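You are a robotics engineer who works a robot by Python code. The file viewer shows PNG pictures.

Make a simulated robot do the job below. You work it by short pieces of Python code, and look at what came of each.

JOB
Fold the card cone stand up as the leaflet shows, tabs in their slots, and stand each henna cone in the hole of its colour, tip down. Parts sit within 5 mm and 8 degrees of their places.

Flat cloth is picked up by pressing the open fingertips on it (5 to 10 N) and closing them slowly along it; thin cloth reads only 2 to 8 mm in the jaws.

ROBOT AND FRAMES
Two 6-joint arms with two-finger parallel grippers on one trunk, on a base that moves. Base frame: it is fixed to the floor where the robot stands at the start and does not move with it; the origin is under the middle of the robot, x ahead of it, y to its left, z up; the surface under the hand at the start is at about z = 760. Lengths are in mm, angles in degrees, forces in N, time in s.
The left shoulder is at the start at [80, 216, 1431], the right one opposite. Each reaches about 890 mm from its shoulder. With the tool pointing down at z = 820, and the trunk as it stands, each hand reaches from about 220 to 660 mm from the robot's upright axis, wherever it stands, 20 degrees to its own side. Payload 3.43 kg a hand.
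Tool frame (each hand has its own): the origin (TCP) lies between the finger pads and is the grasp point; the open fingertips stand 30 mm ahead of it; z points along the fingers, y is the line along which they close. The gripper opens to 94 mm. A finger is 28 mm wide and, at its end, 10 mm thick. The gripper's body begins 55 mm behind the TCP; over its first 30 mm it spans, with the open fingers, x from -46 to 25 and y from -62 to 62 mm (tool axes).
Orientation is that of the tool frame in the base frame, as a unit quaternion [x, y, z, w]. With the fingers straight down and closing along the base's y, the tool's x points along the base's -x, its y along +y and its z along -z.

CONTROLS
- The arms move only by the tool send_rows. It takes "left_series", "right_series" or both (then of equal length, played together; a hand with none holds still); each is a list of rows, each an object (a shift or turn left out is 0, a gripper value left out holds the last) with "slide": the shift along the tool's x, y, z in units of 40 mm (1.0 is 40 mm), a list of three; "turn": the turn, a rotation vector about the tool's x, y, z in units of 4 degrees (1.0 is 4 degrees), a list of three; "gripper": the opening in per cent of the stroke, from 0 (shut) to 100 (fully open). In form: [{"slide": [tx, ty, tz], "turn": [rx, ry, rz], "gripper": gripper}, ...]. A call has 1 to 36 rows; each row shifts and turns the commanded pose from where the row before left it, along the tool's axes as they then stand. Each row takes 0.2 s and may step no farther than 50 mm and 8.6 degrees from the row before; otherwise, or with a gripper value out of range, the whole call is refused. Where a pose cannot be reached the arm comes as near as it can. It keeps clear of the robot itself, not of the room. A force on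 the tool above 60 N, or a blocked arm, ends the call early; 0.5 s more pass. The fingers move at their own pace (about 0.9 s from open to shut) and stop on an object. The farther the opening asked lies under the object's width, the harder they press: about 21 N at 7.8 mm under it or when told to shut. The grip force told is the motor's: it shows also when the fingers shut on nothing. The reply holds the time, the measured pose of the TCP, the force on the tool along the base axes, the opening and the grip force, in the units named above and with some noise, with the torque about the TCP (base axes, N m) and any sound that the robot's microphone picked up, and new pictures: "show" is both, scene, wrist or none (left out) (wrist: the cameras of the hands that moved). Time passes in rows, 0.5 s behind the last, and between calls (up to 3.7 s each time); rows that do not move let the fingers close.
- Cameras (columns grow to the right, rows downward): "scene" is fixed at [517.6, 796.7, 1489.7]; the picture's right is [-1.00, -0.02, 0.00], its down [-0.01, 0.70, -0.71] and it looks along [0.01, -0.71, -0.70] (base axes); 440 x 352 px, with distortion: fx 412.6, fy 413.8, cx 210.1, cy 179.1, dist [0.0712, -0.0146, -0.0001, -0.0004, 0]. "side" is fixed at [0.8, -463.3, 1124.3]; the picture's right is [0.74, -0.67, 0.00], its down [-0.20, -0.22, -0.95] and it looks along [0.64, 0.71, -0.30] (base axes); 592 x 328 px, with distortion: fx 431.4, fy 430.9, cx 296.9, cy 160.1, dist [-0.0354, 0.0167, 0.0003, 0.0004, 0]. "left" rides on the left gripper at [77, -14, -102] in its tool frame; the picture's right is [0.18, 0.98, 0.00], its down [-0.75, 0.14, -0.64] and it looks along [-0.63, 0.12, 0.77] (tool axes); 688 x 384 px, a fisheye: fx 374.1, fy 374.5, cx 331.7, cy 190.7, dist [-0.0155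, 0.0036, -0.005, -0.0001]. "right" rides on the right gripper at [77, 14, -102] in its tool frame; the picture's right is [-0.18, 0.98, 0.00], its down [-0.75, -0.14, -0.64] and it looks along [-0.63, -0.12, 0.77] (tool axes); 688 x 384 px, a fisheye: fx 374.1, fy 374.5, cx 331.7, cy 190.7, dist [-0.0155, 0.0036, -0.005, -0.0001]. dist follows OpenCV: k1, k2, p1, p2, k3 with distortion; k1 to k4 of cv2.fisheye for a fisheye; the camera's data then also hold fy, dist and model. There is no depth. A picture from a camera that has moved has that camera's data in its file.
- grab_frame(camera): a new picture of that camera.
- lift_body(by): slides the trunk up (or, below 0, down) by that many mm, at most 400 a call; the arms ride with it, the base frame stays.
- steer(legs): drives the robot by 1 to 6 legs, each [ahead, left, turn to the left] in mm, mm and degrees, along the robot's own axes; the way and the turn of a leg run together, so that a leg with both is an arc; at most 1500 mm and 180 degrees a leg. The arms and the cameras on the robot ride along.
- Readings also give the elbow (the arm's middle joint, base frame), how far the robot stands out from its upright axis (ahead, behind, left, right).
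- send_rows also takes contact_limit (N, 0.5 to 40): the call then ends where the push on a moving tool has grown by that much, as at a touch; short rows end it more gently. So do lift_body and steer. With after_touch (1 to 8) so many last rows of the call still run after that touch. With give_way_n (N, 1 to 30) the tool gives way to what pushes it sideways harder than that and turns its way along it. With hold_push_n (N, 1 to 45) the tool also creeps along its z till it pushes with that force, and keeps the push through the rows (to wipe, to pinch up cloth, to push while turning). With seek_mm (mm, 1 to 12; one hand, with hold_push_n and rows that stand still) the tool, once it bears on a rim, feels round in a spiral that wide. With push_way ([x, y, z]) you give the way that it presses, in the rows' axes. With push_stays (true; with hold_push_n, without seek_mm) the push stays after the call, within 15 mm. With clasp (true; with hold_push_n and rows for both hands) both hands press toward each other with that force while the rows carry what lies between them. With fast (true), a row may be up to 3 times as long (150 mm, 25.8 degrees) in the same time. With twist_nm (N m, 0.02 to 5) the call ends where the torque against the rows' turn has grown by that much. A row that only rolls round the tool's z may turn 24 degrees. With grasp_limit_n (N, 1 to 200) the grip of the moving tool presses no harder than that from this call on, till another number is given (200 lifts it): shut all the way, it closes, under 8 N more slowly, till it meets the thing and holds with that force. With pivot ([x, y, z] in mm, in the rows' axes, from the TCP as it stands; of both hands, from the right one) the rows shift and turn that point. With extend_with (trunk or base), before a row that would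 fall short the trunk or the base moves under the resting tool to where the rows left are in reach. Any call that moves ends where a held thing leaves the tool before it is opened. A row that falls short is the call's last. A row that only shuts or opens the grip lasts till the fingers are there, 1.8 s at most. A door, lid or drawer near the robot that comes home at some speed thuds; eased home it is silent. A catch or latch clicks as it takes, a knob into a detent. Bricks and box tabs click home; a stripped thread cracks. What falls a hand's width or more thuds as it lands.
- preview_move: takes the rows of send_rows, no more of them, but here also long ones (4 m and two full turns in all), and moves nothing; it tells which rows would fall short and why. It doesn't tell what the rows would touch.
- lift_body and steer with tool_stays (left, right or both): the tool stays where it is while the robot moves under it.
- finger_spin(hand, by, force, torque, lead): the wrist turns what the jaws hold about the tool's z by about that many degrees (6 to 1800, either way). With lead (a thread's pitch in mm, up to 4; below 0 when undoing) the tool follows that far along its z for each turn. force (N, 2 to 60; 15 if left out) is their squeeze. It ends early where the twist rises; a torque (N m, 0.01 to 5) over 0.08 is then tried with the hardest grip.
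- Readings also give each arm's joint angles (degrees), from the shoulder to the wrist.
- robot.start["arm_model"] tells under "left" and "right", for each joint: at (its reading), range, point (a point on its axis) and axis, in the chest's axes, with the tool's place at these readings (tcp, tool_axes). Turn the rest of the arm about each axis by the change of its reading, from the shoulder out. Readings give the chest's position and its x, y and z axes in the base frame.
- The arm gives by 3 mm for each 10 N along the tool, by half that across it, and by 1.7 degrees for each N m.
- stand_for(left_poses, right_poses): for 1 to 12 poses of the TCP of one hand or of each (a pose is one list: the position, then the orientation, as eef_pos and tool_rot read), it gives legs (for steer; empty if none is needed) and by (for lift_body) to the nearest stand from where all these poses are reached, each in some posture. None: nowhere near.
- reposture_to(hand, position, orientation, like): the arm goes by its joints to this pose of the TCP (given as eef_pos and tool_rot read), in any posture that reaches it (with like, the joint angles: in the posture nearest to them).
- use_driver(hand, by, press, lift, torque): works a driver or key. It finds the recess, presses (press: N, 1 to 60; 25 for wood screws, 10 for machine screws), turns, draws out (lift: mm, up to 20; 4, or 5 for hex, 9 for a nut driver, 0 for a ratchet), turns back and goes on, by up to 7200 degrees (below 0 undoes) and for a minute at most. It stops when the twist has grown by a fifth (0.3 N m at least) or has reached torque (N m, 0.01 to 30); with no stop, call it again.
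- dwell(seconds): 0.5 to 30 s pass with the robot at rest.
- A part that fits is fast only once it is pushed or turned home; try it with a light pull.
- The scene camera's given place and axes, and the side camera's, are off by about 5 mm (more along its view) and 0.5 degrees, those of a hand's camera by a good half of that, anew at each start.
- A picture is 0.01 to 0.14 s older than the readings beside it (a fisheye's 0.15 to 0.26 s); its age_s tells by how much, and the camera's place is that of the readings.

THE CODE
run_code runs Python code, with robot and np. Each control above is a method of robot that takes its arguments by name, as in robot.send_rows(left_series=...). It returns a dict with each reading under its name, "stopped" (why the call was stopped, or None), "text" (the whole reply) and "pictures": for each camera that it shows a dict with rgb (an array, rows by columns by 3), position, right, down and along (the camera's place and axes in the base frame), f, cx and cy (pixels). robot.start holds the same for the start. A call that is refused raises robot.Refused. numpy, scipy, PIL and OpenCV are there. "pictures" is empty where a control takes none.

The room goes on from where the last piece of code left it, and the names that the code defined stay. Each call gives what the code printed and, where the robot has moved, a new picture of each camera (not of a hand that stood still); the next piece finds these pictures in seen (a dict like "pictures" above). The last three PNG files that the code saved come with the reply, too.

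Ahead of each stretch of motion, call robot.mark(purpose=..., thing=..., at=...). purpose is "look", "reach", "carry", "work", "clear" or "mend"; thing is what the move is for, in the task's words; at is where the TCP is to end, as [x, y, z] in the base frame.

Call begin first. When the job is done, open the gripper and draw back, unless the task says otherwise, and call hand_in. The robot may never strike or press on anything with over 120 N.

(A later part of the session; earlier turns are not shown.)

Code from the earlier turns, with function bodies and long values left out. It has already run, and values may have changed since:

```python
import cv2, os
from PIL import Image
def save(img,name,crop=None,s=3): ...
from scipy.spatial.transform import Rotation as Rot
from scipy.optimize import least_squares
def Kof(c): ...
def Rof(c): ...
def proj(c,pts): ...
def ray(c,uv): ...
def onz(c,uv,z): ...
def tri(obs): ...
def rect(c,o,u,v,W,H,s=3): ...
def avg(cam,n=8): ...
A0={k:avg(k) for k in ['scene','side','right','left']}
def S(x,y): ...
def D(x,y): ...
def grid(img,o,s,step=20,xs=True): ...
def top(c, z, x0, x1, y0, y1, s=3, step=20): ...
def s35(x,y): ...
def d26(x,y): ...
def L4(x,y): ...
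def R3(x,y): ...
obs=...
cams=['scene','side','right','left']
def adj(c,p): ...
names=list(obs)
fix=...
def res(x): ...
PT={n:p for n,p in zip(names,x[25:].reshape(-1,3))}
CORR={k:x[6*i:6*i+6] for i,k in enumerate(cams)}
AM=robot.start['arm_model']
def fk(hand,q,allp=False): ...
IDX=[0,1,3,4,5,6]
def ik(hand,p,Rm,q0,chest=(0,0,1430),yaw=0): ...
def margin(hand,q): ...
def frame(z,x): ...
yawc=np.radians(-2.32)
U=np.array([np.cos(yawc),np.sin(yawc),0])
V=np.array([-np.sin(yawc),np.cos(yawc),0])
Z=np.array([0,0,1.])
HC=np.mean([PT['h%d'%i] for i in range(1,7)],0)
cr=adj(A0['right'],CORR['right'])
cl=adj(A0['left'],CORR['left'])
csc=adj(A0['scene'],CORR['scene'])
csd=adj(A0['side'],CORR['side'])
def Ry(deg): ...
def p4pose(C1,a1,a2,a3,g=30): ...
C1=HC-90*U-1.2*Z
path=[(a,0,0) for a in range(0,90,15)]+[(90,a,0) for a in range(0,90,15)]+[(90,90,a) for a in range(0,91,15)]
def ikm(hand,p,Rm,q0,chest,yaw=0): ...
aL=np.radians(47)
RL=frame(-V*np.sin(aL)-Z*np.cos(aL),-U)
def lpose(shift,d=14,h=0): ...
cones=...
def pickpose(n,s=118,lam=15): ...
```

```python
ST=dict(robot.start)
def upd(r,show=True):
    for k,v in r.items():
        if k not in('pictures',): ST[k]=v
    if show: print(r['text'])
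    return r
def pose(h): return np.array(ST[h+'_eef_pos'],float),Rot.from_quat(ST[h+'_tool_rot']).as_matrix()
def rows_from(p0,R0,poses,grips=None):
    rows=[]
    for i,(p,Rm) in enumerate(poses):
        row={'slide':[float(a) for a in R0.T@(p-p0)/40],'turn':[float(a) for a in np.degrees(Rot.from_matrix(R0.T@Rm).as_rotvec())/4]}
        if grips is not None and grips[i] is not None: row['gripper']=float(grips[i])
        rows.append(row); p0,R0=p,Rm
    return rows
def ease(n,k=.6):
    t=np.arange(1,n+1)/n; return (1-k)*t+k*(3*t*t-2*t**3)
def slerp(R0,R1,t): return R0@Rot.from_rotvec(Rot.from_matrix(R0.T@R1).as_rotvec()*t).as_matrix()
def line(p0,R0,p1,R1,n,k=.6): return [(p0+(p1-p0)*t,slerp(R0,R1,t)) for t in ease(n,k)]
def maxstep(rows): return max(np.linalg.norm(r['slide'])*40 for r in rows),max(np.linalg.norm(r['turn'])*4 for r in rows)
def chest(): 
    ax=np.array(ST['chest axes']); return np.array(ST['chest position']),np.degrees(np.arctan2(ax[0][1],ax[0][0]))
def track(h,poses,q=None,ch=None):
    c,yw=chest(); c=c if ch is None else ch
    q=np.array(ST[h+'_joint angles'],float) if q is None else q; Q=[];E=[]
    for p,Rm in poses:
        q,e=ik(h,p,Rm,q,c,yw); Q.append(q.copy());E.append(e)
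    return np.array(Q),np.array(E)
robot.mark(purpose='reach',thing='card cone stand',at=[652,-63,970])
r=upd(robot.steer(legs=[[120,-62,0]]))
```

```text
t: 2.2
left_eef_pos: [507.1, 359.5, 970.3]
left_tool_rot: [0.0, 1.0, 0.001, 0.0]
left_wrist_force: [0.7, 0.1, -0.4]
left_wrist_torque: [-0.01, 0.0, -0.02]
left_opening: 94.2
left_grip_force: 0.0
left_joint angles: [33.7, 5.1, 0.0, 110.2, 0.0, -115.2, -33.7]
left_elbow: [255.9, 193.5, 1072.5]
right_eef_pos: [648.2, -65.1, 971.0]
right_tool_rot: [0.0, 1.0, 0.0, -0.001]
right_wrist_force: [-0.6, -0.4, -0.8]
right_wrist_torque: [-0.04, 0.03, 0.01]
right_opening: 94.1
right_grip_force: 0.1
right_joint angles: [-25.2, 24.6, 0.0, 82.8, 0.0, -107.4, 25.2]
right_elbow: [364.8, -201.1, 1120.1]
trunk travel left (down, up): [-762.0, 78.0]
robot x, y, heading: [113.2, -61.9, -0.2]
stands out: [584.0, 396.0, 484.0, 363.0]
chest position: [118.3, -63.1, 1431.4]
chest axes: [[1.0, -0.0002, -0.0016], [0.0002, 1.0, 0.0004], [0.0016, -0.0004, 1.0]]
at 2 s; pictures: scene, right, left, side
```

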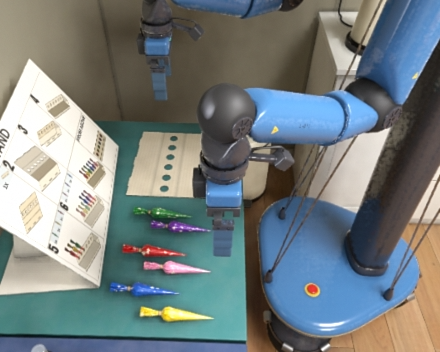

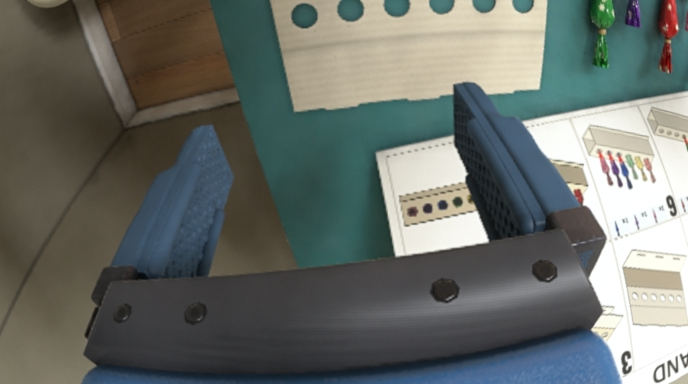

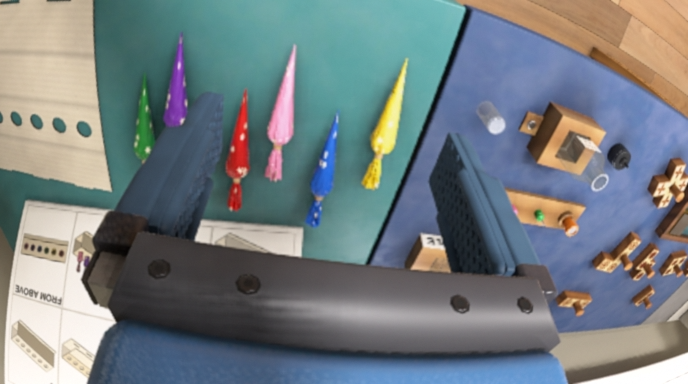

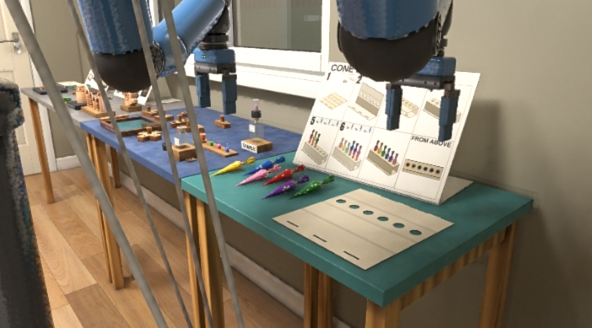

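```python
A1={k:avg(k,5) for k in ['right','left']}; A1pose={h:pose(h) for h in('left','right')}
A0pose={h:(np.array(robot.start[h+'_eef_pos']),Rot.from_quat(robot.start[h+'_tool_rot']).as_matrix()) for h in('left','right')}
DZ=210
ch,yw=chest()
pR=C1+150*U-V*(120+76+6+40); RR=frame(V,U)
pL=lpose(0,h=22)
print(pR,pL)
low=ch-[0,0,DZ]
qR,e=ik('right',pR+[0,0,DZ],RR,[20,30,0,60,90,-100,150],ch,yw); print(qR,e)
qL,e=ik('left',pL+[0,0,DZ],RL,[10,0,0,100,40,-100,0],ch,yw); print(qL,e)
for hand,q1 in(('right',qR),('left',qL)):
    q0=np.array(ST[hand+'_joint angles'])
    for t in np.linspace(0,1,7):
        p,Rm,pts=fk(hand,q0+(q1-q0)*t,True); print(hand,(p+ch).round(),(pts[5]+ch).round(),(pts[3]+ch).round())
save(A1['left'],'a.png',(0,0,480,260),3); save(A1['right'],'b.png',(200,0,688,260),3)
```

```text
[ 689.85 -234.64  760.68] [524.7  135.42 810.24]
[  18.39   45.55    0.      4.93   79.53 -102.11  139.34] 3.0023266133904736
[  21.78    2.25    0.    110.57   52.48 -122.66    1.85] 0.0012592247528384955
right [649. -66. 972.] [ 649.  -66. 1177.] [ 365. -200. 1118.]
right [652. -85. 939.] [ 696. -118. 1137.] [ 391. -216. 1129.]
right [ 651. -104.  922.] [ 727. -179. 1097.] [ 416. -238. 1142.]
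right [ 653. -125.  920.] [ 740. -247. 1059.] [ 436. -265. 1156.]
right [ 659. -151.  930.] [ 736. -315. 1025.] [ 452. -296. 1171.]
right [ 672. -186.  950.] [ 715. -380.  997.] [ 463. -331. 1187.]
right [ 687. -234.  973.] [ 678. -439.  974.] [ 468. -369. 1204.]
left [508. 359. 971.] [ 508.  359. 1176.] [ 256.  191. 1074.]
left [522. 320. 970.] [ 513.  347. 1173.] [ 254.  187. 1073.]
left [531. 280. 974.] [ 517.  335. 1171.] [ 253.  184. 1073.]
left [536. 241. 981.] [ 521.  322. 1168.] [ 251.  180. 1072.]
left [536. 203. 991.] [ 525.  310. 1165.] [ 250.  177. 1072.]
left [ 533.  168. 1004.] [ 528.  298. 1163.] [ 248.  174. 1071.]
left [ 525.  135. 1020.] [ 531.  285. 1160.] [ 246.  171. 1071.]
at 2 s; pictures: a.png, b.png
```

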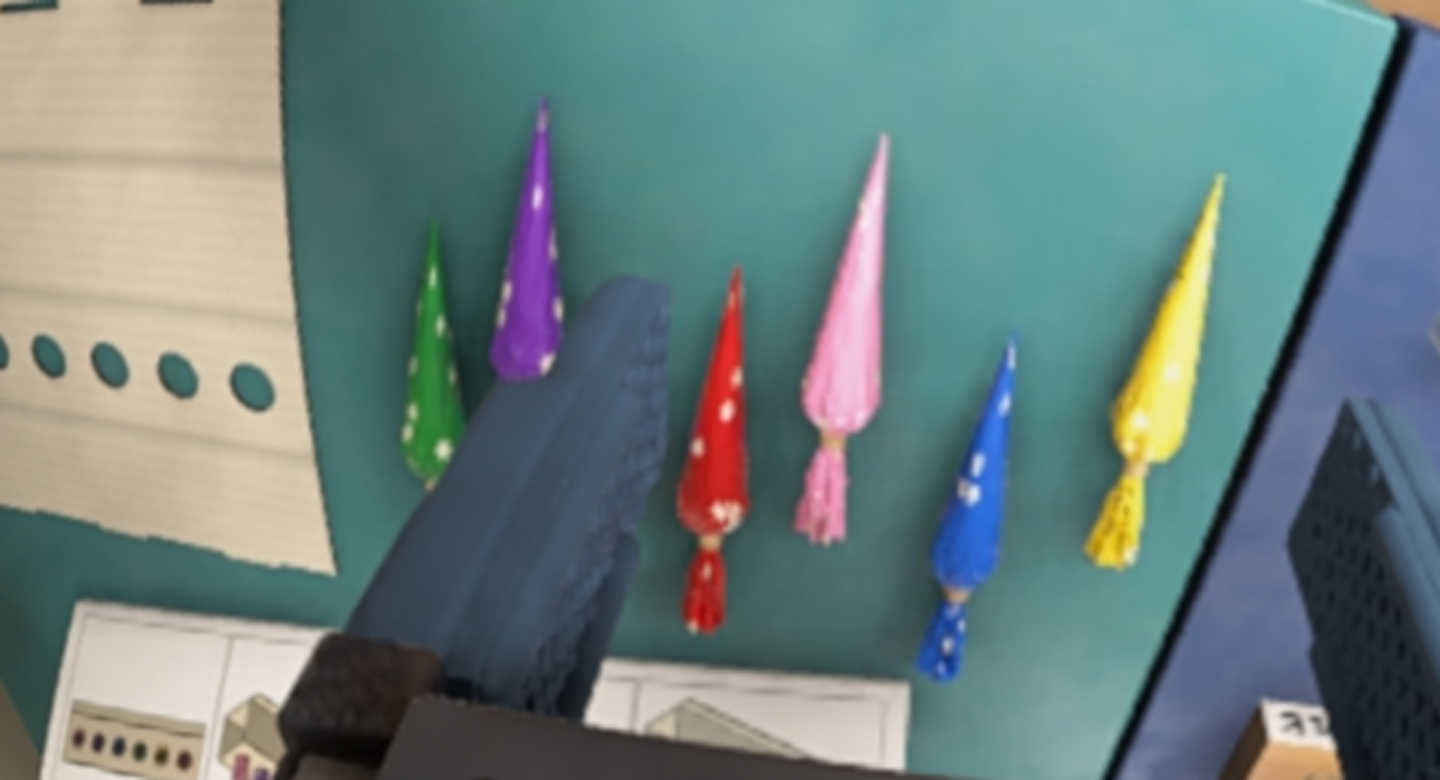

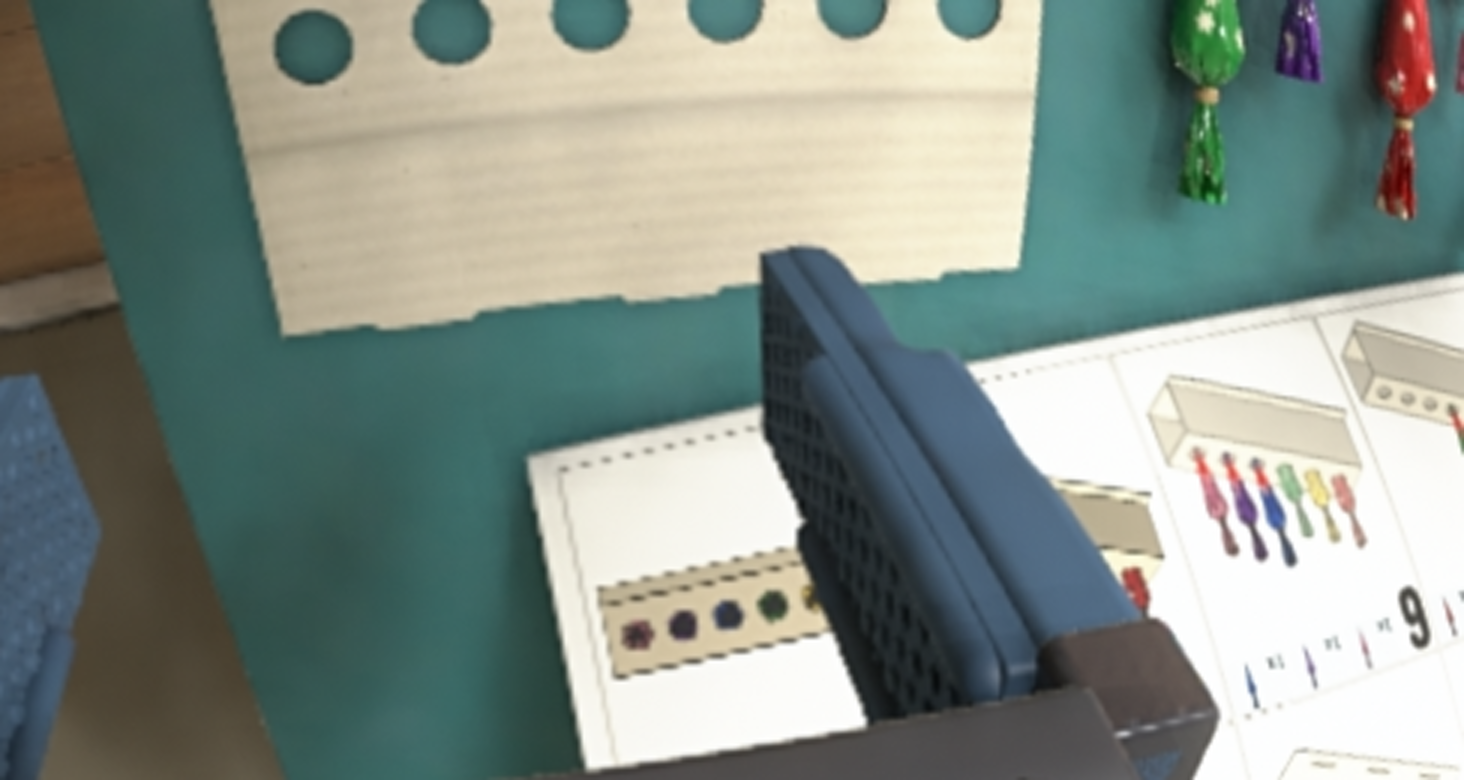

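```python
def toolcam(h):
    c=dict(A0[h]); p,Rm=A0pose[h]
    c['position']=Rm.T@(c['position']-p)
    for k in('right','down','along'): c[k]=Rm.T@c[k]
    return c
tc=toolcam('right'); print(tc['position'])
for uv in [R3(820,255),R3(855,248),R3(885,250),R3(905,268),R3(962,348),R3(1005,352),R3(1085,470),R3(1195,620),R3(1215,620),R3(1277,710),R3(95,377),R3(55,380)]:
    d=ray(tc,uv)[0]; t=(14-tc['position'][0])/d[0]; print((tc['position']+t*d).round(1))
for uv in [R3(823,435),R3(160,535)]:
    d=ray(tc,uv)[0]; t=(-14-tc['position'][0])/d[0]; print((tc['position']+t*d).round(1))
def RLf(a,psi):
    Rz=Rot.from_euler('z',psi,degrees=True).as_matrix(); a=np.radians(a)
    return Rz@frame(-V*np.sin(a)-Z*np.cos(a),-U)
for DZ in(225,240):
  low=ch-[0,0,DZ]
  print('R',[ik('right',C1+150*U-V*(120+76+6+so),RR,[20,30,0,60,90,-100,150],low,yw)[0][IDX].round() for so in(35,0)])
  for a in(40,47,52):
    for psi in(0,10,20):
        o=[]
        for sh in(0,76):
            Rm=RLf(a,psi); p=HC-117*U+(120-14-sh)*V-Rm@np.array([0,9,29.])
            o.append(ik('left',p,Rm,[10,0,0,100,40,-100,0],low,yw)[0][5].round())
        print(DZ,a,psi,o)
```

```text
[  77.1   14.5 -102.2]
[14.  50.6 28. ]
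[14.  55.8 29. ]
[14.  59.5 27.5]
[14.  60.2 21.7]
[14.  59.8  0.9]
[14.  64.4 -1. ]
[ 14.   63.6 -23.5]
[ 14.   64.6 -45. ]
[ 14.   66.5 -45.5]
[ 14.   67.1 -56. ]
[ 14.  -47.5  27.3]
[ 14.  -54.4  29.2]
[-14.   50.7  27.5]
[-14.  -47.6  27.3]
R [array([  18.,   35.,   30.,   83., -104.,  154.]), array([  14.,   31.,   36.,   85., -101.,  157.])]
225 40 0 [np.float64(-122.0), np.float64(-114.0)]
225 40 10 [np.float64(-117.0), np.float64(-109.0)]
225 40 20 [np.float64(-111.0), np.float64(-102.0)]
225 47 0 [np.float64(-122.0), np.float64(-113.0)]
225 47 10 [np.float64(-116.0), np.float64(-107.0)]
225 47 20 [np.float64(-110.0), np.float64(-100.0)]
225 52 0 [np.float64(-122.0), np.float64(-113.0)]
225 52 10 [np.float64(-115.0), np.float64(-106.0)]
225 52 20 [np.float64(-109.0), np.float64(-98.0)]
R [array([  18.,   32.,   39.,   85., -105.,  160.]), array([  14.,   29.,   43.,   86., -101.,  162.])]
240 40 0 [np.float64(-124.0), np.float64(-116.0)]
240 40 10 [np.float64(-119.0), np.float64(-111.0)]
240 40 20 [np.float64(-113.0), np.float64(-104.0)]
240 47 0 [np.float64(-123.0), np.float64(-115.0)]
240 47 10 [np.float64(-118.0), np.float64(-109.0)]
240 47 20 [np.float64(-111.0), np.float64(-101.0)]
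240 52 0 [np.float64(-123.0), np.float64(-114.0)]
240 52 10 [np.float64(-117.0), np.float64(-107.0)]
240 52 20 [np.float64(-110.0), np.float64(-100.0)]
at 2 s; pictures: none, as the robot has not moved
```

```python
DZ=225; RL=RLf(48,14)
def lpose(shift,h=0): return HC-117*U+(120-15-shift)*V+h*Z-RL@np.array([0,9,29.])
pR=C1+150*U-V*(120+76+6+35); pL=lpose(0,h=16)
def jpath(h,p1,R1,q1,n,k=.6):
    p0,R0=pose(h); q0=np.array(ST[h+'_joint angles']); c,yw=chest()
    Ra=fk(h,q0)[1]; Rb=fk(h,q1)[1]; out=[]
    for t in ease(n,k):
        Rm=fk(h,q0+(q1-q0)*t)[1]
        out.append((p0+(p1-p0)*t, Rm@slerp(Ra.T@R0,Rb.T@R1,t)))
    return out
qR,e=ik('right',pR+[0,0,DZ],RR,[20,30,0,60,90,-100,150],ch,yw); qL,e2=ik('left',pL+[0,0,DZ],RL,[10,0,0,100,40,-100,0],ch,yw)
n=28
PR=jpath('right',pR+[0,0,DZ],RR,qR,n,.4); PL=jpath('left',pL+[0,0,DZ],RL,qL,n,.6)
rr=rows_from(*pose('right'),PR,list(np.linspace(100,32,n))); rl=rows_from(*pose('left'),PL,list(np.linspace(100,0,n)))
print(maxstep(rr),maxstep(rl))
for h,Pp in(('right',PR),('left',PL)):
    Q,E=track(h,Pp); print(h,Q.min(0),Q.max(0),E.max())
print(robot.preview_move(left_series=rl,right_series=rr)['text'])
```

```text
(np.float64(7.297585042333903), np.float64(8.204621621938905)) (np.float64(10.813752011426397), np.float64(2.3651741176871477))
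right [ -24.2    24.99    0.     30.08    1.97 -113.01   28.16] [  17.83   35.04    0.     81.98   83.24 -103.99  153.92] 0.00367913485049258
left [  24.     -2.89    0.    110.57    0.78 -118.99  -33.18] [  33.73    4.8     0.    119.09   53.22 -114.98   11.4 ] 0.035626121915477
left hand would fall short: row 3, 6, 8, 10, 12, 15, 19 (row 3: joint 5 at its end (1 is at the shoulder); short by 7.0 mm and 1.0 degrees; another posture of the arm reaches the last pose; with extend_with the robot looks for a place from which the rows are in reach)
at 2 s; pictures: scene, side
```

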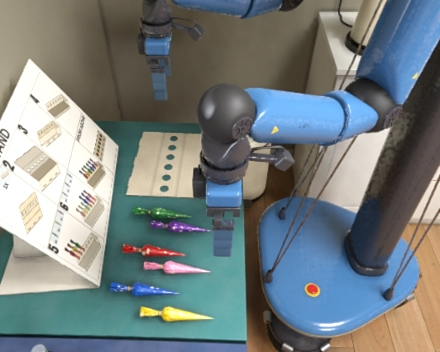

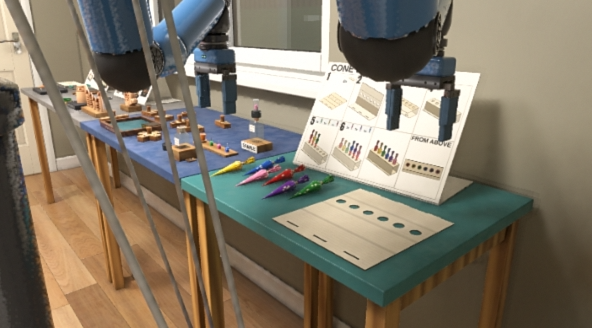

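```python
def jpath2(h,p1,R1,q1,n,k=.6,bump=None):
    p0,R0=pose(h); q0=np.array(ST[h+'_joint angles']); c,yw=chest()
    pa,Ra=fk(h,q0); pb,Rb=fk(h,q1); out=[]
    for t in ease(n,k):
        p,Rm=fk(h,q0+(q1-q0)*t+(0 if bump is None else np.array(bump)*np.sin(np.pi*t)))
        out.append((p+(p0-pa)*(1-t)+(p1-pb)*t, Rm@slerp(Ra.T@R0,Rb.T@R1,t)))
    return out
print(qL)
PL=jpath2('left',pL+[0,0,DZ],RL,qL,n,.6,[0,0,0,0,0,2,0])
rl=rows_from(*pose('left'),PL,list(np.linspace(100,0,n)))
pv=robot.preview_move(left_series=rl,right_series=rr); print(pv['text'],pv.keys())
if 'short' not in pv['text'] or 'no row' in pv['text']:
    robot.mark(purpose='reach',thing='card cone stand',at=list(map(float,pL+[0,0,DZ])))
    r=upd(robot.send_rows(left_series=rl,right_series=rr))
    print(pL+[0,0,DZ],pR+[0,0,DZ],Rot.from_matrix(RL).as_quat().round(3),Rot.from_matrix(RR).as_quat().round(3))
```

```text
[  24.     -2.9     0.    117.44   53.22 -114.97   11.4 ]
every row is in reach dict_keys(['stopped', 'text', 'every row is in reach', 'pictures'])
t: 8.6
left_eef_pos: [523.1, 136.0, 1029.3]
left_tool_rot: [-0.092, 0.908, -0.406, 0.043]
left_wrist_force: [-0.4, 0.4, 0.1]
left_wrist_torque: [0.01, -0.01, 0.01]
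left_opening: 0.0
left_grip_force: 17.3
left_joint angles: [24.1, -2.8, 0.0, 117.5, 53.4, -114.8, 11.3]
left_elbow: [213.7, 162.3, 1068.1]
right_eef_pos: [689.2, -228.7, 984.8]
right_tool_rot: [-0.707, 0.015, -0.016, 0.707]
right_wrist_force: [0.1, 0.4, -0.1]
right_wrist_torque: [0.01, -0.02, -0.01]
right_opening: 35.2
right_grip_force: 0.1
right_joint angles: [17.9, 35.0, 0.0, 29.5, 83.2, -103.9, 153.5]
right_elbow: [422.8, -350.7, 1155.0]
left joints allow a turn about the tool's z of: [180.0, -160.0]
right joints allow a turn about the tool's z of: [20.0, -320.0]
trunk travel left (down, up): [-762.0, 78.0]
robot x, y, heading: [113.0, -61.8, -0.2]
stands out: [673.0, 396.0, 406.0, 416.0]
chest position: [115.4, -61.7, 1430.5]
chest axes: [[1.0, 0.0, -0.0002], [0.0, 1.0, 0.0], [0.0002, 0.0, 1.0]]
[ 523.9   134.44 1028.98] [ 690.06 -229.65  985.68] [-0.09  0.91 -0.41  0.04] [ 0.71 -0.01  0.01 -0.71]
at 9 s; pictures: scene, right, left, side
```

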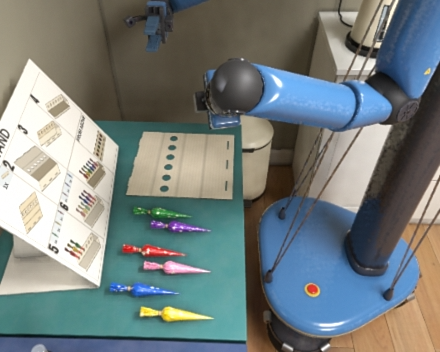

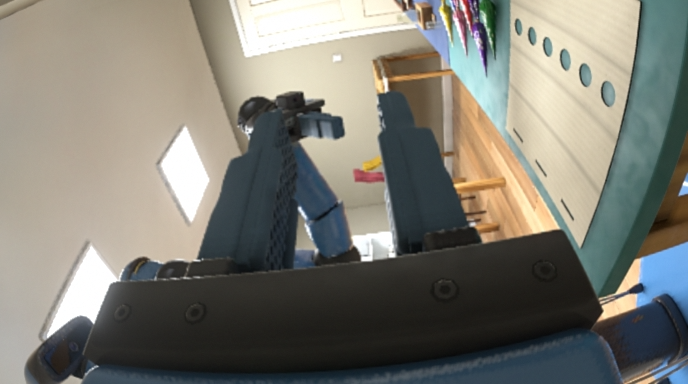

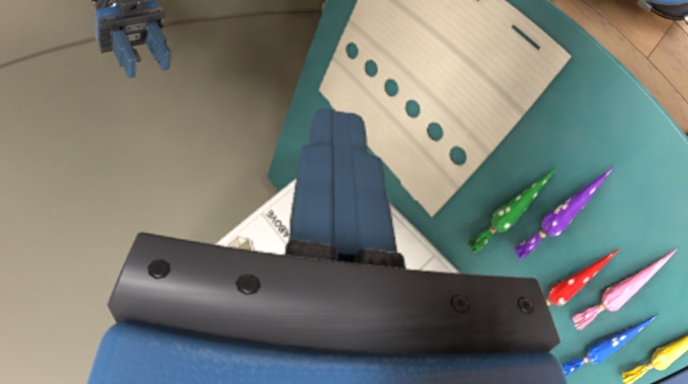

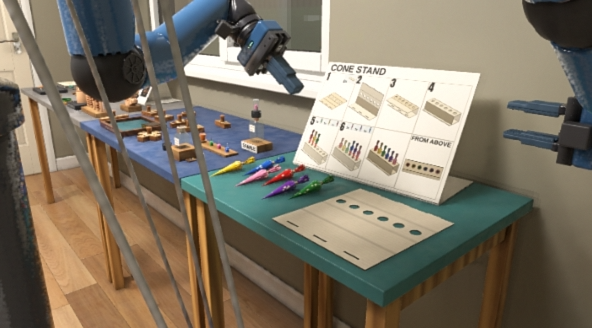

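```python
A2={k:avg(k,5) for k in ['right','left']}; A2pose={h:pose(h) for h in('left','right')}
TC={h:np.zeros(6) for h in('left','right')}
def tooladj(c,h,par):
    # camera correction given in the camera's own axes
    Rm=Rof(c); return adj(c,np.r_[Rm.T@par[:3],Rm.T@par[3:]])
for h in TC:
    Rm=Rof(A0[h]); TC[h]=np.r_[Rm@CORR[h][:3],Rm@CORR[h][3:]]
def cal(c,k): return tooladj(c,k,TC[k]) if k in TC else adj(c,CORR[k])
def blob(c,ctr,a,b,ra,rb,s=5,chan=0,it=2):
    # dark blob on a bright plane: centre
    ctr=np.array(ctr,float)
    for _ in range(it):
        im=rect(c,ctr-ra*a-rb*b,a,b,2*ra,2*rb,s).astype(float)[...,chan]
        hi=np.percentile(im,75); lo=np.percentile(im,3)
        m=(im<(hi+lo)/2).astype(np.uint8)
        n,lab,st,ce=cv2.connectedComponentsWithStats(m)
        if n<2: return None
        j=1+np.argmax(st[1:,4]); ctr=ctr+(ce[j][0]/s-ra)*a+(ce[j][1]/s-rb)*b
    return ctr,st[j,4]/s/s
views=[('scene',A0['scene'],range(6),range(3)),('side',A0['side'],range(6),range(3)),('right',A0['right'],range(1,6),[]),('left',A0['left'],range(4),[0]),
('right',A1['right'],[5],[]),('left',A1['left'],range(4),[]),('right',A2['right'],range(6),range(3)),('left',A2['left'],range(6),[0])]
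FO=[]
for vi,(k,c,hs,ss) in enumerate(views):
    cc=cal(c,k); o=[]
    for i in hs:
        p0=HC+V*(2.5-i)*37.85; p,ar=blob(cc,p0,U,V,17,17); FO.append((vi,'h',i,proj(cc,p)[0])); o.append(np.round([(p-p0)@U,(p-p0)@V,2*np.sqrt(ar/np.pi)],1))
    for i in ss:
        p0=HC-149.3*U+V*(1-i)*76; p,ar=blob(cc,p0,U,V,9,26); FO.append((vi,'s',i,proj(cc,p)[0])); o.append(np.round([(p-p0)@U,(p-p0)@V,ar/34],1))
    print(k,*o)
def L3(x,y): return ((x+.5)/3-.5,(y+.5)/3-.5)
def R3b(x,y): return ((x+.5)/3-.5+200,(y+.5)/3-.5)
extra={5:{'tg':L3(434,219),'tv':L3(545,96),'tr':L3(738,265),'tp':L3(885,131),'tb':L3(1015,330),'ty':L3(1221,173),'br':L3(710,542),'bp':L3(833,442),'bb':L3(956,595),'by':L3(1136,467),'cfl':L3(336,575),'lbr':L3(77,602),'lbl':L3(909,682),'tnl':L3(1396,26)},
4:{'cfr':R3b(282,337),'cfl':R3b(1020,267),'bg':R3b(1207,95),'br':R3b(1403,124),'lbr':R3b(528,457)}}
save(A2['left'],'a.png',(300,0,688,384),3.5); save(A2['right'],'b.png',(420,0,688,330),4)
```

```text
scene [ 0.3 -0.1 20.5] [ 0.3 -0.  20.9] [ 0.6 -0.4 21. ] [ 0.4 -0.3 20.8] [ 0.3  0.1 20.7] [ 0.2 -0.3 20.7] [ 0.3 -0.2  4.8] [ 0.4 -0.6  5. ] [ 0.4 -1.7  5.1]
side [-0.2  0.5 20.2] [ 0.   0.2 20.3] [-0.2 -0.2 20.3] [-0.  -0.1 20.5] [-0.  -0.1 21.1] [-0.1 -0.1 20.9] [0.1 0.4 4.9] [0.1 0.2 4.9] [-0.1 -0.4  4.7]
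right [ 0.5 -0.  21.6] [ 0.4 -0.2 21.5] [ 0.4 -0.2 21.6] [ 0.4 -0.4 21.6] [ 0.3 -0.6 21.5]
left [ 0.3 -0.6 21.1] [ 0.4 -0.7 20.9] [ 0.6 -1.  20.9] [ 0.8 -0.9 20.8] [ 0.5 -0.8  3.9]
right [ 1.5 -2.  20.9]
left [ 1.9  0.9 21.1] [ 2.  1. 21.] [ 1.9  0.9 21.2] [ 2.1  1.  20.9]
right [ 1.   3.  21.3] [ 0.9  2.4 21.2] [ 1.1  1.7 21.4] [ 1.2  1.2 21.4] [ 1.3  0.7 21.5] [ 1.2  0.6 20.5] [-1.1  3.1  5.3] [-0.8  1.8  4.6] [-0.3  1.   4.3]
left [ 2.4 -1.6 21.3] [ 2.7 -1.7 21.4] [ 2.7 -2.  21. ] [ 2.7 -1.9 21. ] [ 2.7 -2.1 21.2] [ 2.7 -2.3 21.3] [ 2.5 -1.3  3.7]
at 9 s; pictures: a.png, b.png
```

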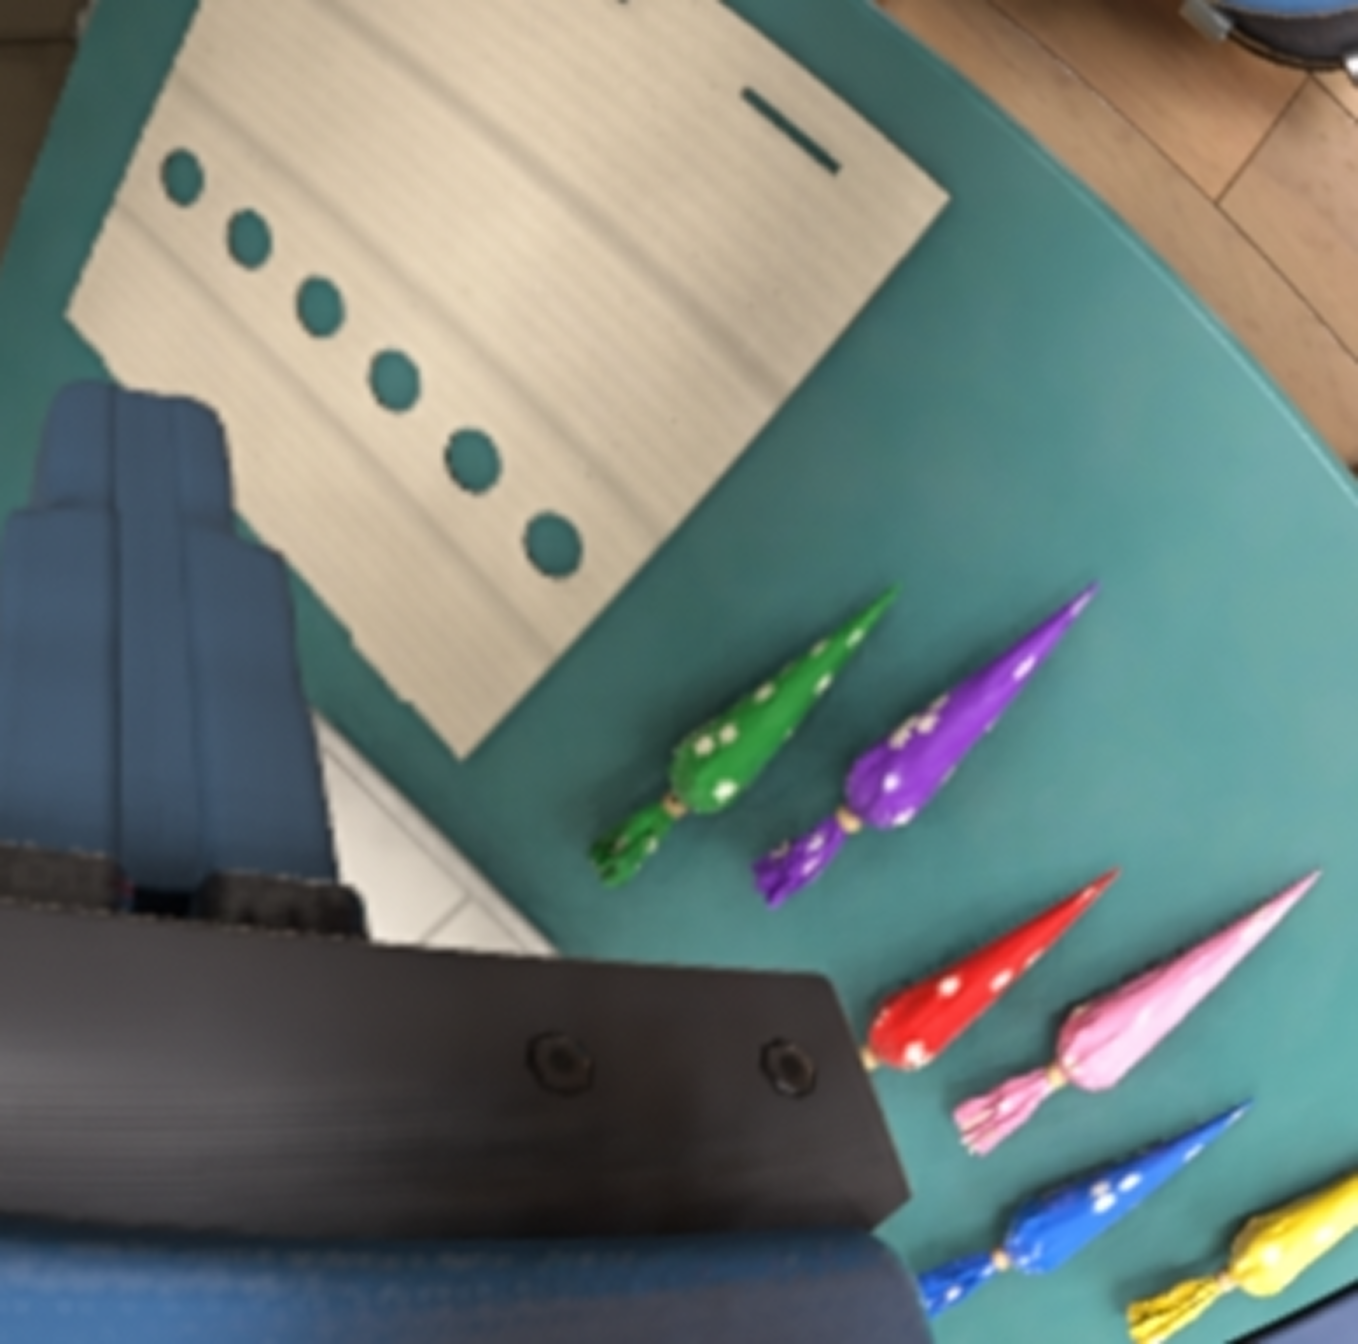

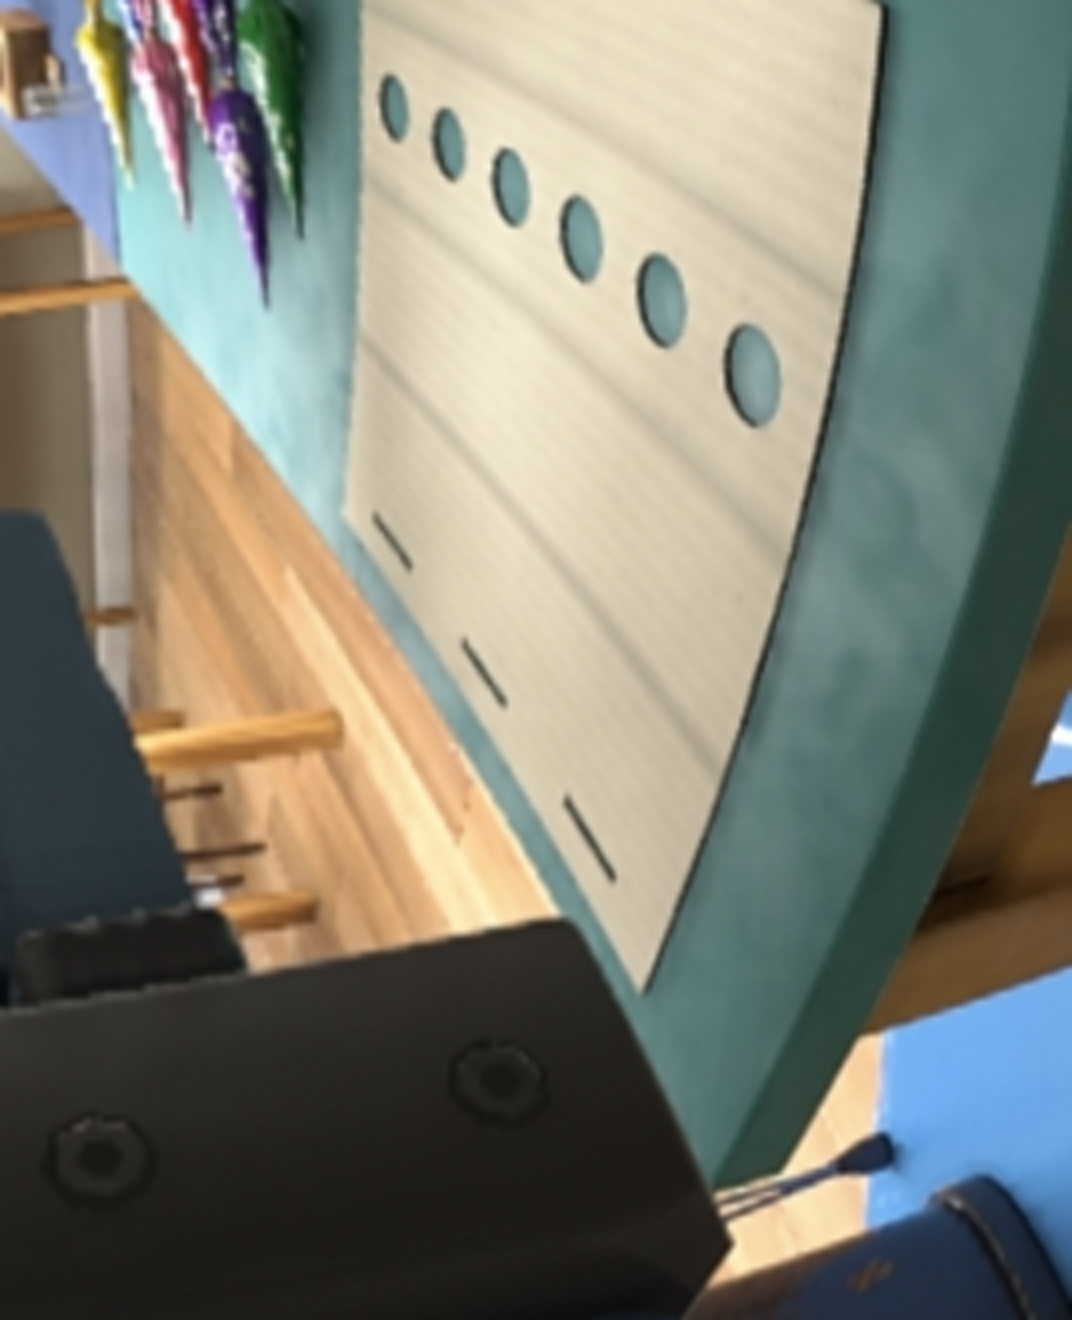

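```python
def L35(x,y): return ((x+.5)/3.5-.5+300,(y+.5)/3.5-.5)
def R4(x,y): return ((x+.5)/4-.5+420,(y+.5)/4-.5)
extra[7]={'cnl':L35(951,197),'cfl':L35(462,762),'cfr':L35(64,316),'tg':L35(900,582),'tv':L35(1101,579),'tr':L35(1120,868),'tp':L35(1323,869),'tb':L35(1255,1097),'bg':L35(674,805),'bv':L35(848,820),'bp':L35(1056,1075),'bb':L35(1003,1259),'by':L35(1226,1281)}
extra[6]={'cnr':R4(643,990),'cnl':R4(343,512),'cfr':R4(882,6),'tg':R4(301,240),'tv':R4(267,308),'tp':R4(189,228),'ty':R4(129,186)}
OB=[]  # view,name,uv,sigma
for vi,k in enumerate(cams):
    for n in names:
        if n[0] not in 'hs' and k in obs[n]: OB.append((vi,n,np.array(obs[n][k]),.6))
for vi,d in extra.items():
    for n,uv in d.items(): OB.append((vi,n,np.array(uv),.6))
for vi,t,i,uv in FO: OB.append((vi,t+str(i+1),uv,.25 if t=='h' else .35))
# finger features in the hand cameras: (hand, tool point, pixel)
FF=[('right',[14,47,29],R3(820,255)),('right',[-14,47,29],R3(823,435)),('right',[14,-47,29],R3(95,377)),('right',[-14,-47,29],R3(160,535)),
    ('left',[14,-47,29],L3(669,284)),('left',[14,47,29],L3(1346,399)),('left',[-14,47,29],L3(1287,546)),('left',[14,0,29],L35(148,393))]
TCAM={h:toolcam(h) for h in TC}
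flatn=[i for i,n in enumerate(names) if n[0] in 'hcs']
def bundle():
    nv=len(views)
    def res(x):
        g={k:x[6*i:6*i+6] for i,k in enumerate(cams)}; pv=x[25:25+6*nv].reshape(nv,6); X=x[25+6*nv:].reshape(-1,3); r=[]
        for i,k in enumerate(cams):
            s=(5,.5) if i<2 else (3,.3); r+=list(g[k][:3]/s[0])+list(g[k][3:]/s[1])
        r+=list((pv/[.4,.4,.4,.06,.06,.06]).ravel())
        for vi,v in enumerate(views):
            k=v[0]; c=adj(v[1],g[k]) if k not in TC else adj(tooladj(v[1],k,g[k]),pv[vi])
            o=[q for q in OB if q[0]==vi]
            r+=list(((proj(c,X[[names.index(q[1]) for q in o]])-[q[2] for q in o])/np.array([[q[3]] for q in o])).ravel())
        r+=list((X[flatn,2]-x[24])/.2); r.append((x[24]-762)/3)
        for k,p,uv in fix: r+=list((proj(adj(A0[k],g[k]),p)[0]-uv)/1.2)
        for k,p,uv in FF: r+=list((proj(tooladj(TCAM[k],k,g[k]),p)[0]-uv)/1.5)
        return np.array(r)
    x0=np.r_[CORR['scene'],CORR['side'],TC['right'],TC['left'],762,np.zeros(6*nv),np.array([PT[n] for n in names]).ravel()]
    s=least_squares(res,x0,loss='soft_l1',max_nfev=25); x=s.x
    print(x[:24].reshape(4,6),x[24],np.sqrt(np.mean(s.fun**2)),s.fun[-24:]); print(x[25:25+6*nv].reshape(nv,6))
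    return x,nv
x,nv=bundle()
CORR['scene'],CORR['side'],TC['right'],TC['left']=x[:24].reshape(4,6)
PT={n:p for n,p in zip(names,x[25+6*nv:].reshape(-1,3))}
for n in names: print(n,PT[n],end='; ')
```

```text
[[ 2.   -3.34 -0.51  0.65 -0.02 -0.1 ]
 [-0.28 -3.17 -0.4  -0.09 -0.06 -0.11]
 [-0.72 -1.46  5.22 -0.02 -0.05  0.17]
 [ 0.26 -0.81 -4.68  0.04  0.16 -0.11]] 761.8732972539591 0.5379137181790202 [-0.63  0.22 -1.05  0.82 -0.8   0.67 -0.55 -1.17 -2.37 -0.3  -2.31  0.48 -0.15 -0.52  0.43  0.36  2.34  0.1   0.18 -0.46 -0.72  0.28 -0.31 -0.38]
[[-0.   -0.   -0.   -0.    0.   -0.  ]
 [-0.    0.   -0.   -0.   -0.   -0.  ]
 [ 0.3  -0.07 -0.21 -0.13 -0.01 -0.01]
 [ 0.27  0.08 -0.09  0.   -0.02  0.1 ]
 [-0.33  0.42  0.11  0.1   0.03  0.01]
 [-0.36 -0.1   0.32 -0.04  0.   -0.03]
 [-0.04 -0.15 -0.19 -0.03 -0.    0.02]
 [ 0.07 -0.02  0.01  0.04  0.   -0.03]]
h1 [644.77 103.71 761.89]; h2 [643.31  65.7  761.88]; h3 [641.79  27.62 761.87]; h4 [640.3  -10.26 761.86]; h5 [638.74 -48.28 761.87]; h6 [637.21 -86.24 761.93]; cnl [480.1  136.09 761.83]; cnr [ 471.16 -104.78  761.8 ]; cfl [734.   125.58 761.86]; cfr [ 724.55 -115.31  761.85]; s1 [494.29  91.11 761.88]; s2 [490.91  14.36 761.9 ]; s3 [488.11 -61.98 761.92]; lbl [743.98 371.02 763.47]; lbr [781.06 -46.58 764.06]; ltr [ 930.17  -32.5  1024.3 ]; tg [570.73 189.85 759.97]; tv [527.15 229.23 760.19]; tr [576.67 293.54 760.34]; tp [527.12 332.64 760.13]; tb [585.41 382.3  759.86]; ty [520.4  431.35 760.82]; bg [670.41 188.13 774.03]; bv [627.34 227.33 773.88]; br [676.94 291.79 774.15]; bp [627.26 330.88 775.11]; bb [684.31 380.56 774.58]; by [619.7  429.45 774.58]; tnl [462.09 469.51 758.94]; tnr [ 450.48 -157.57  759.45];
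at 9 s; pictures: none, as the robot has not moved
```

```python
HC=np.mean([PT['h%d'%i] for i in range(1,7)],0); d=PT['h1']-PT['h6']; yawc=-np.arctan2(d[0],d[1]); print(HC,np.degrees(yawc))
robot.mark(purpose='reach',thing='card cone stand',at=list(map(float,pL)))
r=upd(robot.lift_body(by=-225))
```

```text
[641.02   8.71 761.88] -2.280730168564232
t: 12.0
left_eef_pos: [524.0, 137.7, 804.3]
left_tool_rot: [-0.092, 0.908, -0.406, 0.043]
left_wrist_force: [0.4, -0.5, -0.3]
left_wrist_torque: [-0.03, 0.01, 0.01]
left_opening: 0.0
left_grip_force: 16.0
left_joint angles: [24.1, -2.9, 0.0, 117.4, 53.4, -114.7, 11.1]
left_elbow: [213.5, 163.5, 843.7]
right_eef_pos: [688.1, -229.5, 761.6]
right_tool_rot: [-0.707, 0.014, -0.016, 0.707]
right_wrist_force: [0.9, 0.2, 0.3]
right_wrist_torque: [0.0, -0.01, -0.02]
right_opening: 30.0
right_grip_force: 0.0
right_joint angles: [18.0, 35.0, 0.0, 29.5, 83.1, -104.0, 153.5]
right_elbow: [424.4, -349.3, 930.9]
trunk travel left (down, up): [-537.0, 303.0]
robot x, y, heading: [113.0, -61.8, -0.2]
stands out: [672.0, 396.0, 406.0, 416.0]
chest position: [117.8, -62.5, 1206.7]
chest axes: [[1.0, 0.0, 0.0], [0.0, 1.0, 0.0], [0.0, 0.0, 1.0]]
at 12 s; pictures: scene, right, left, side
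```

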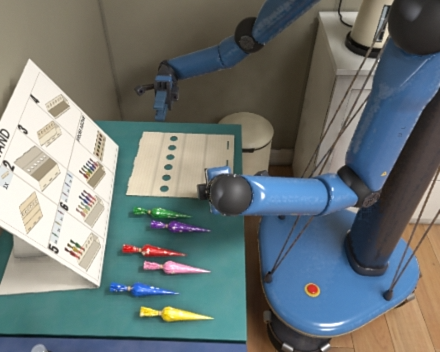

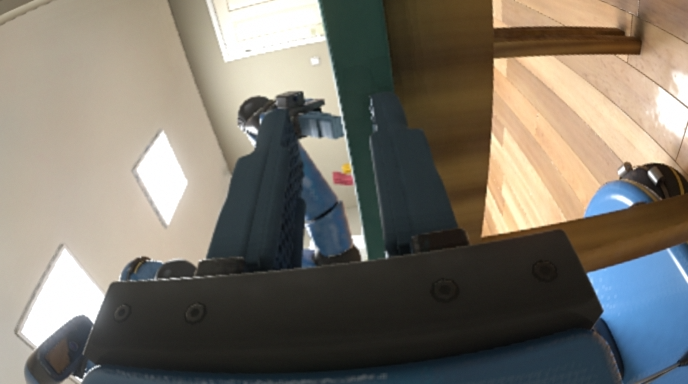

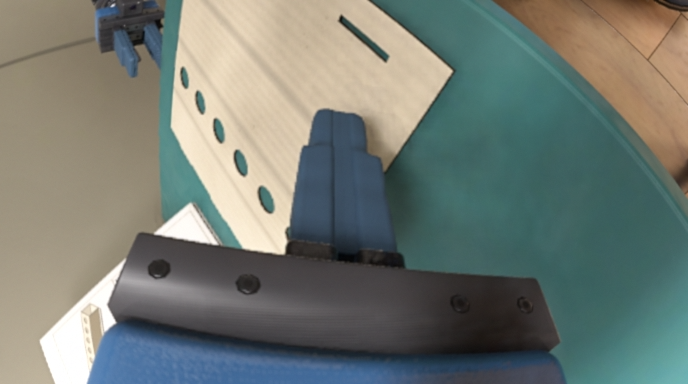

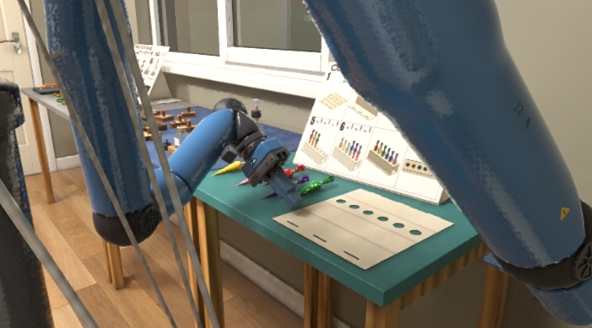

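```python
U=np.array([np.cos(yawc),np.sin(yawc),0]); V=np.array([-np.sin(yawc),np.cos(yawc),0])
A3={k:avg(k,5) for k in ['right','left']}
p0,R0=pose('left'); tgt=lpose(0,h=-4); print(p0,tgt)
mid=lpose(0,h=5)
Pp=[(p0+(mid-p0)*t,R0) for t in(.35,.7,1)]+[(mid+(tgt-mid)*t,R0) for t in np.linspace(0,1,6)[1:]]
robot.mark(purpose='reach',thing='card cone stand',at=list(map(float,lpose(0))))
r=upd(robot.send_rows(left_series=rows_from(p0,R0,Pp),contact_limit=3))
print(lpose(0))
```

```text
[524.  137.7 804.3] [525.15 133.49 783.98]
t: 13.8
left_eef_pos: [523.8, 131.2, 789.4]
left_tool_rot: [-0.092, 0.908, -0.406, 0.043]
left_wrist_force: [0.2, 0.2, 0.8]
left_wrist_torque: [-0.02, 0.0, -0.02]
left_opening: 0.0
left_grip_force: 15.8
left_joint angles: [23.2, -3.7, 0.0, 115.4, 52.3, -112.4, 9.3]
left_elbow: [208.8, 161.9, 844.1]
right_eef_pos: [688.4, -229.6, 761.3]
right_tool_rot: [0.707, -0.015, 0.017, -0.706]
right_wrist_force: [-0.7, 0.0, 0.3]
right_wrist_torque: [0.02, 0.0, -0.02]
right_opening: 30.0
right_grip_force: 0.1
right_joint angles: [18.0, 35.0, 0.0, 29.5, 83.1, -103.9, 153.4]
right_elbow: [424.4, -349.3, 930.9]
left joints allow a turn about the tool's z of: [180.0, -160.0]
trunk travel left (down, up): [-538.0, 302.0]
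robot x, y, heading: [113.0, -61.8, -0.2]
stands out: [672.0, 396.0, 401.0, 416.0]
chest position: [117.9, -62.6, 1206.6]
chest axes: [[1.0, -0.0001, -0.0001], [0.0001, 1.0, 0.0001], [0.0001, -0.0001, 1.0]]
stopped in row 7 (left hand): the force on the tool changed by as much as was asked; the commanded pose now lies on the row's line, as far along as the tool got
[525.15 133.49 787.98]
at 14 s; pictures: scene, left, side
```

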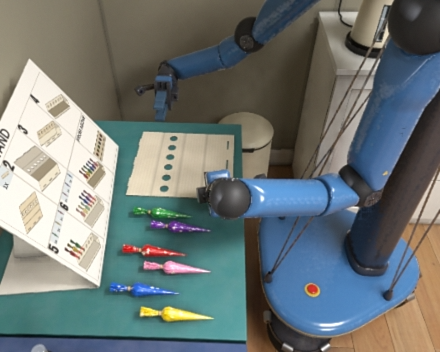

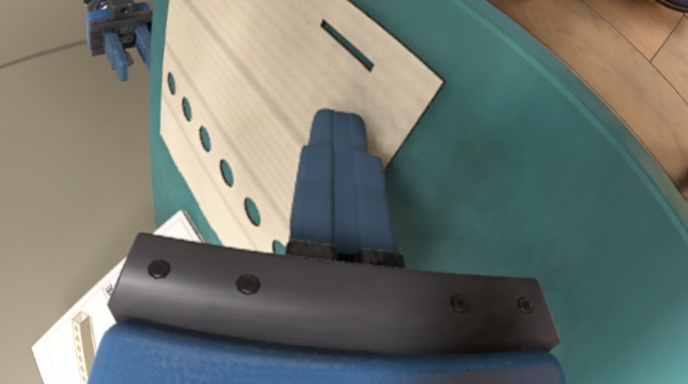

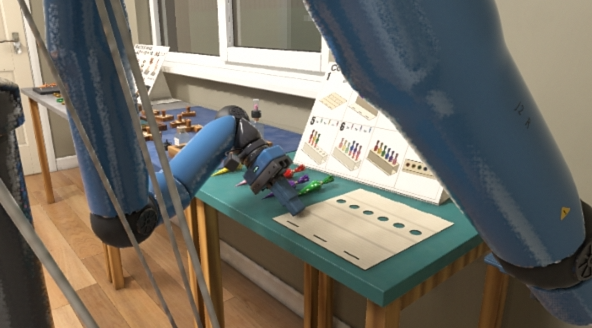

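```python
p0,R0=pose('left'); pL0=p0.copy()
rows=[{'slide':[0,0,0]}]*2+rows_from(p0,R0,[(p0-V*s,R0) for s in(2,6,12,19,25)])
robot.mark(purpose='work',thing='card cone stand',at=list(map(float,p0-76*V)))
r=upd(robot.send_rows(left_series=rows,hold_push_n=6,push_way=list(map(float,R0.T@-Z))))
```

```text
t: 15.7
left_eef_pos: [524.2, 107.0, 788.6]
left_tool_rot: [-0.092, 0.908, -0.406, 0.045]
left_wrist_force: [0.1, 2.6, 4.5]
left_wrist_torque: [-0.02, 0.02, 0.01]
left_opening: 0.0
left_grip_force: 17.0
left_joint angles: [19.1, -5.1, 0.0, 116.8, 51.7, -109.3, 11.7]
left_elbow: [201.3, 157.7, 841.1]
right_eef_pos: [688.2, -229.6, 761.4]
right_tool_rot: [0.707, -0.015, 0.017, -0.706]
right_wrist_force: [0.5, -0.3, 0.4]
right_wrist_torque: [0.02, 0.0, 0.04]
right_opening: 30.0
right_grip_force: 0.1
right_joint angles: [18.0, 35.0, 0.0, 29.4, 83.1, -103.9, 153.4]
right_elbow: [424.4, -349.3, 930.9]
left joints allow a turn about the tool's z of: [180.0, -160.0]
trunk travel left (down, up): [-538.0, 302.0]
robot x, y, heading: [113.0, -61.9, -0.2]
stands out: [672.0, 396.0, 376.0, 416.0]
chest position: [117.6, -62.5, 1206.6]
chest axes: [[1.0, -0.0001, 0.0002], [0.0001, 1.0, 0.0], [-0.0002, 0.0, 1.0]]
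at 16 s; pictures: scene, left, side
```

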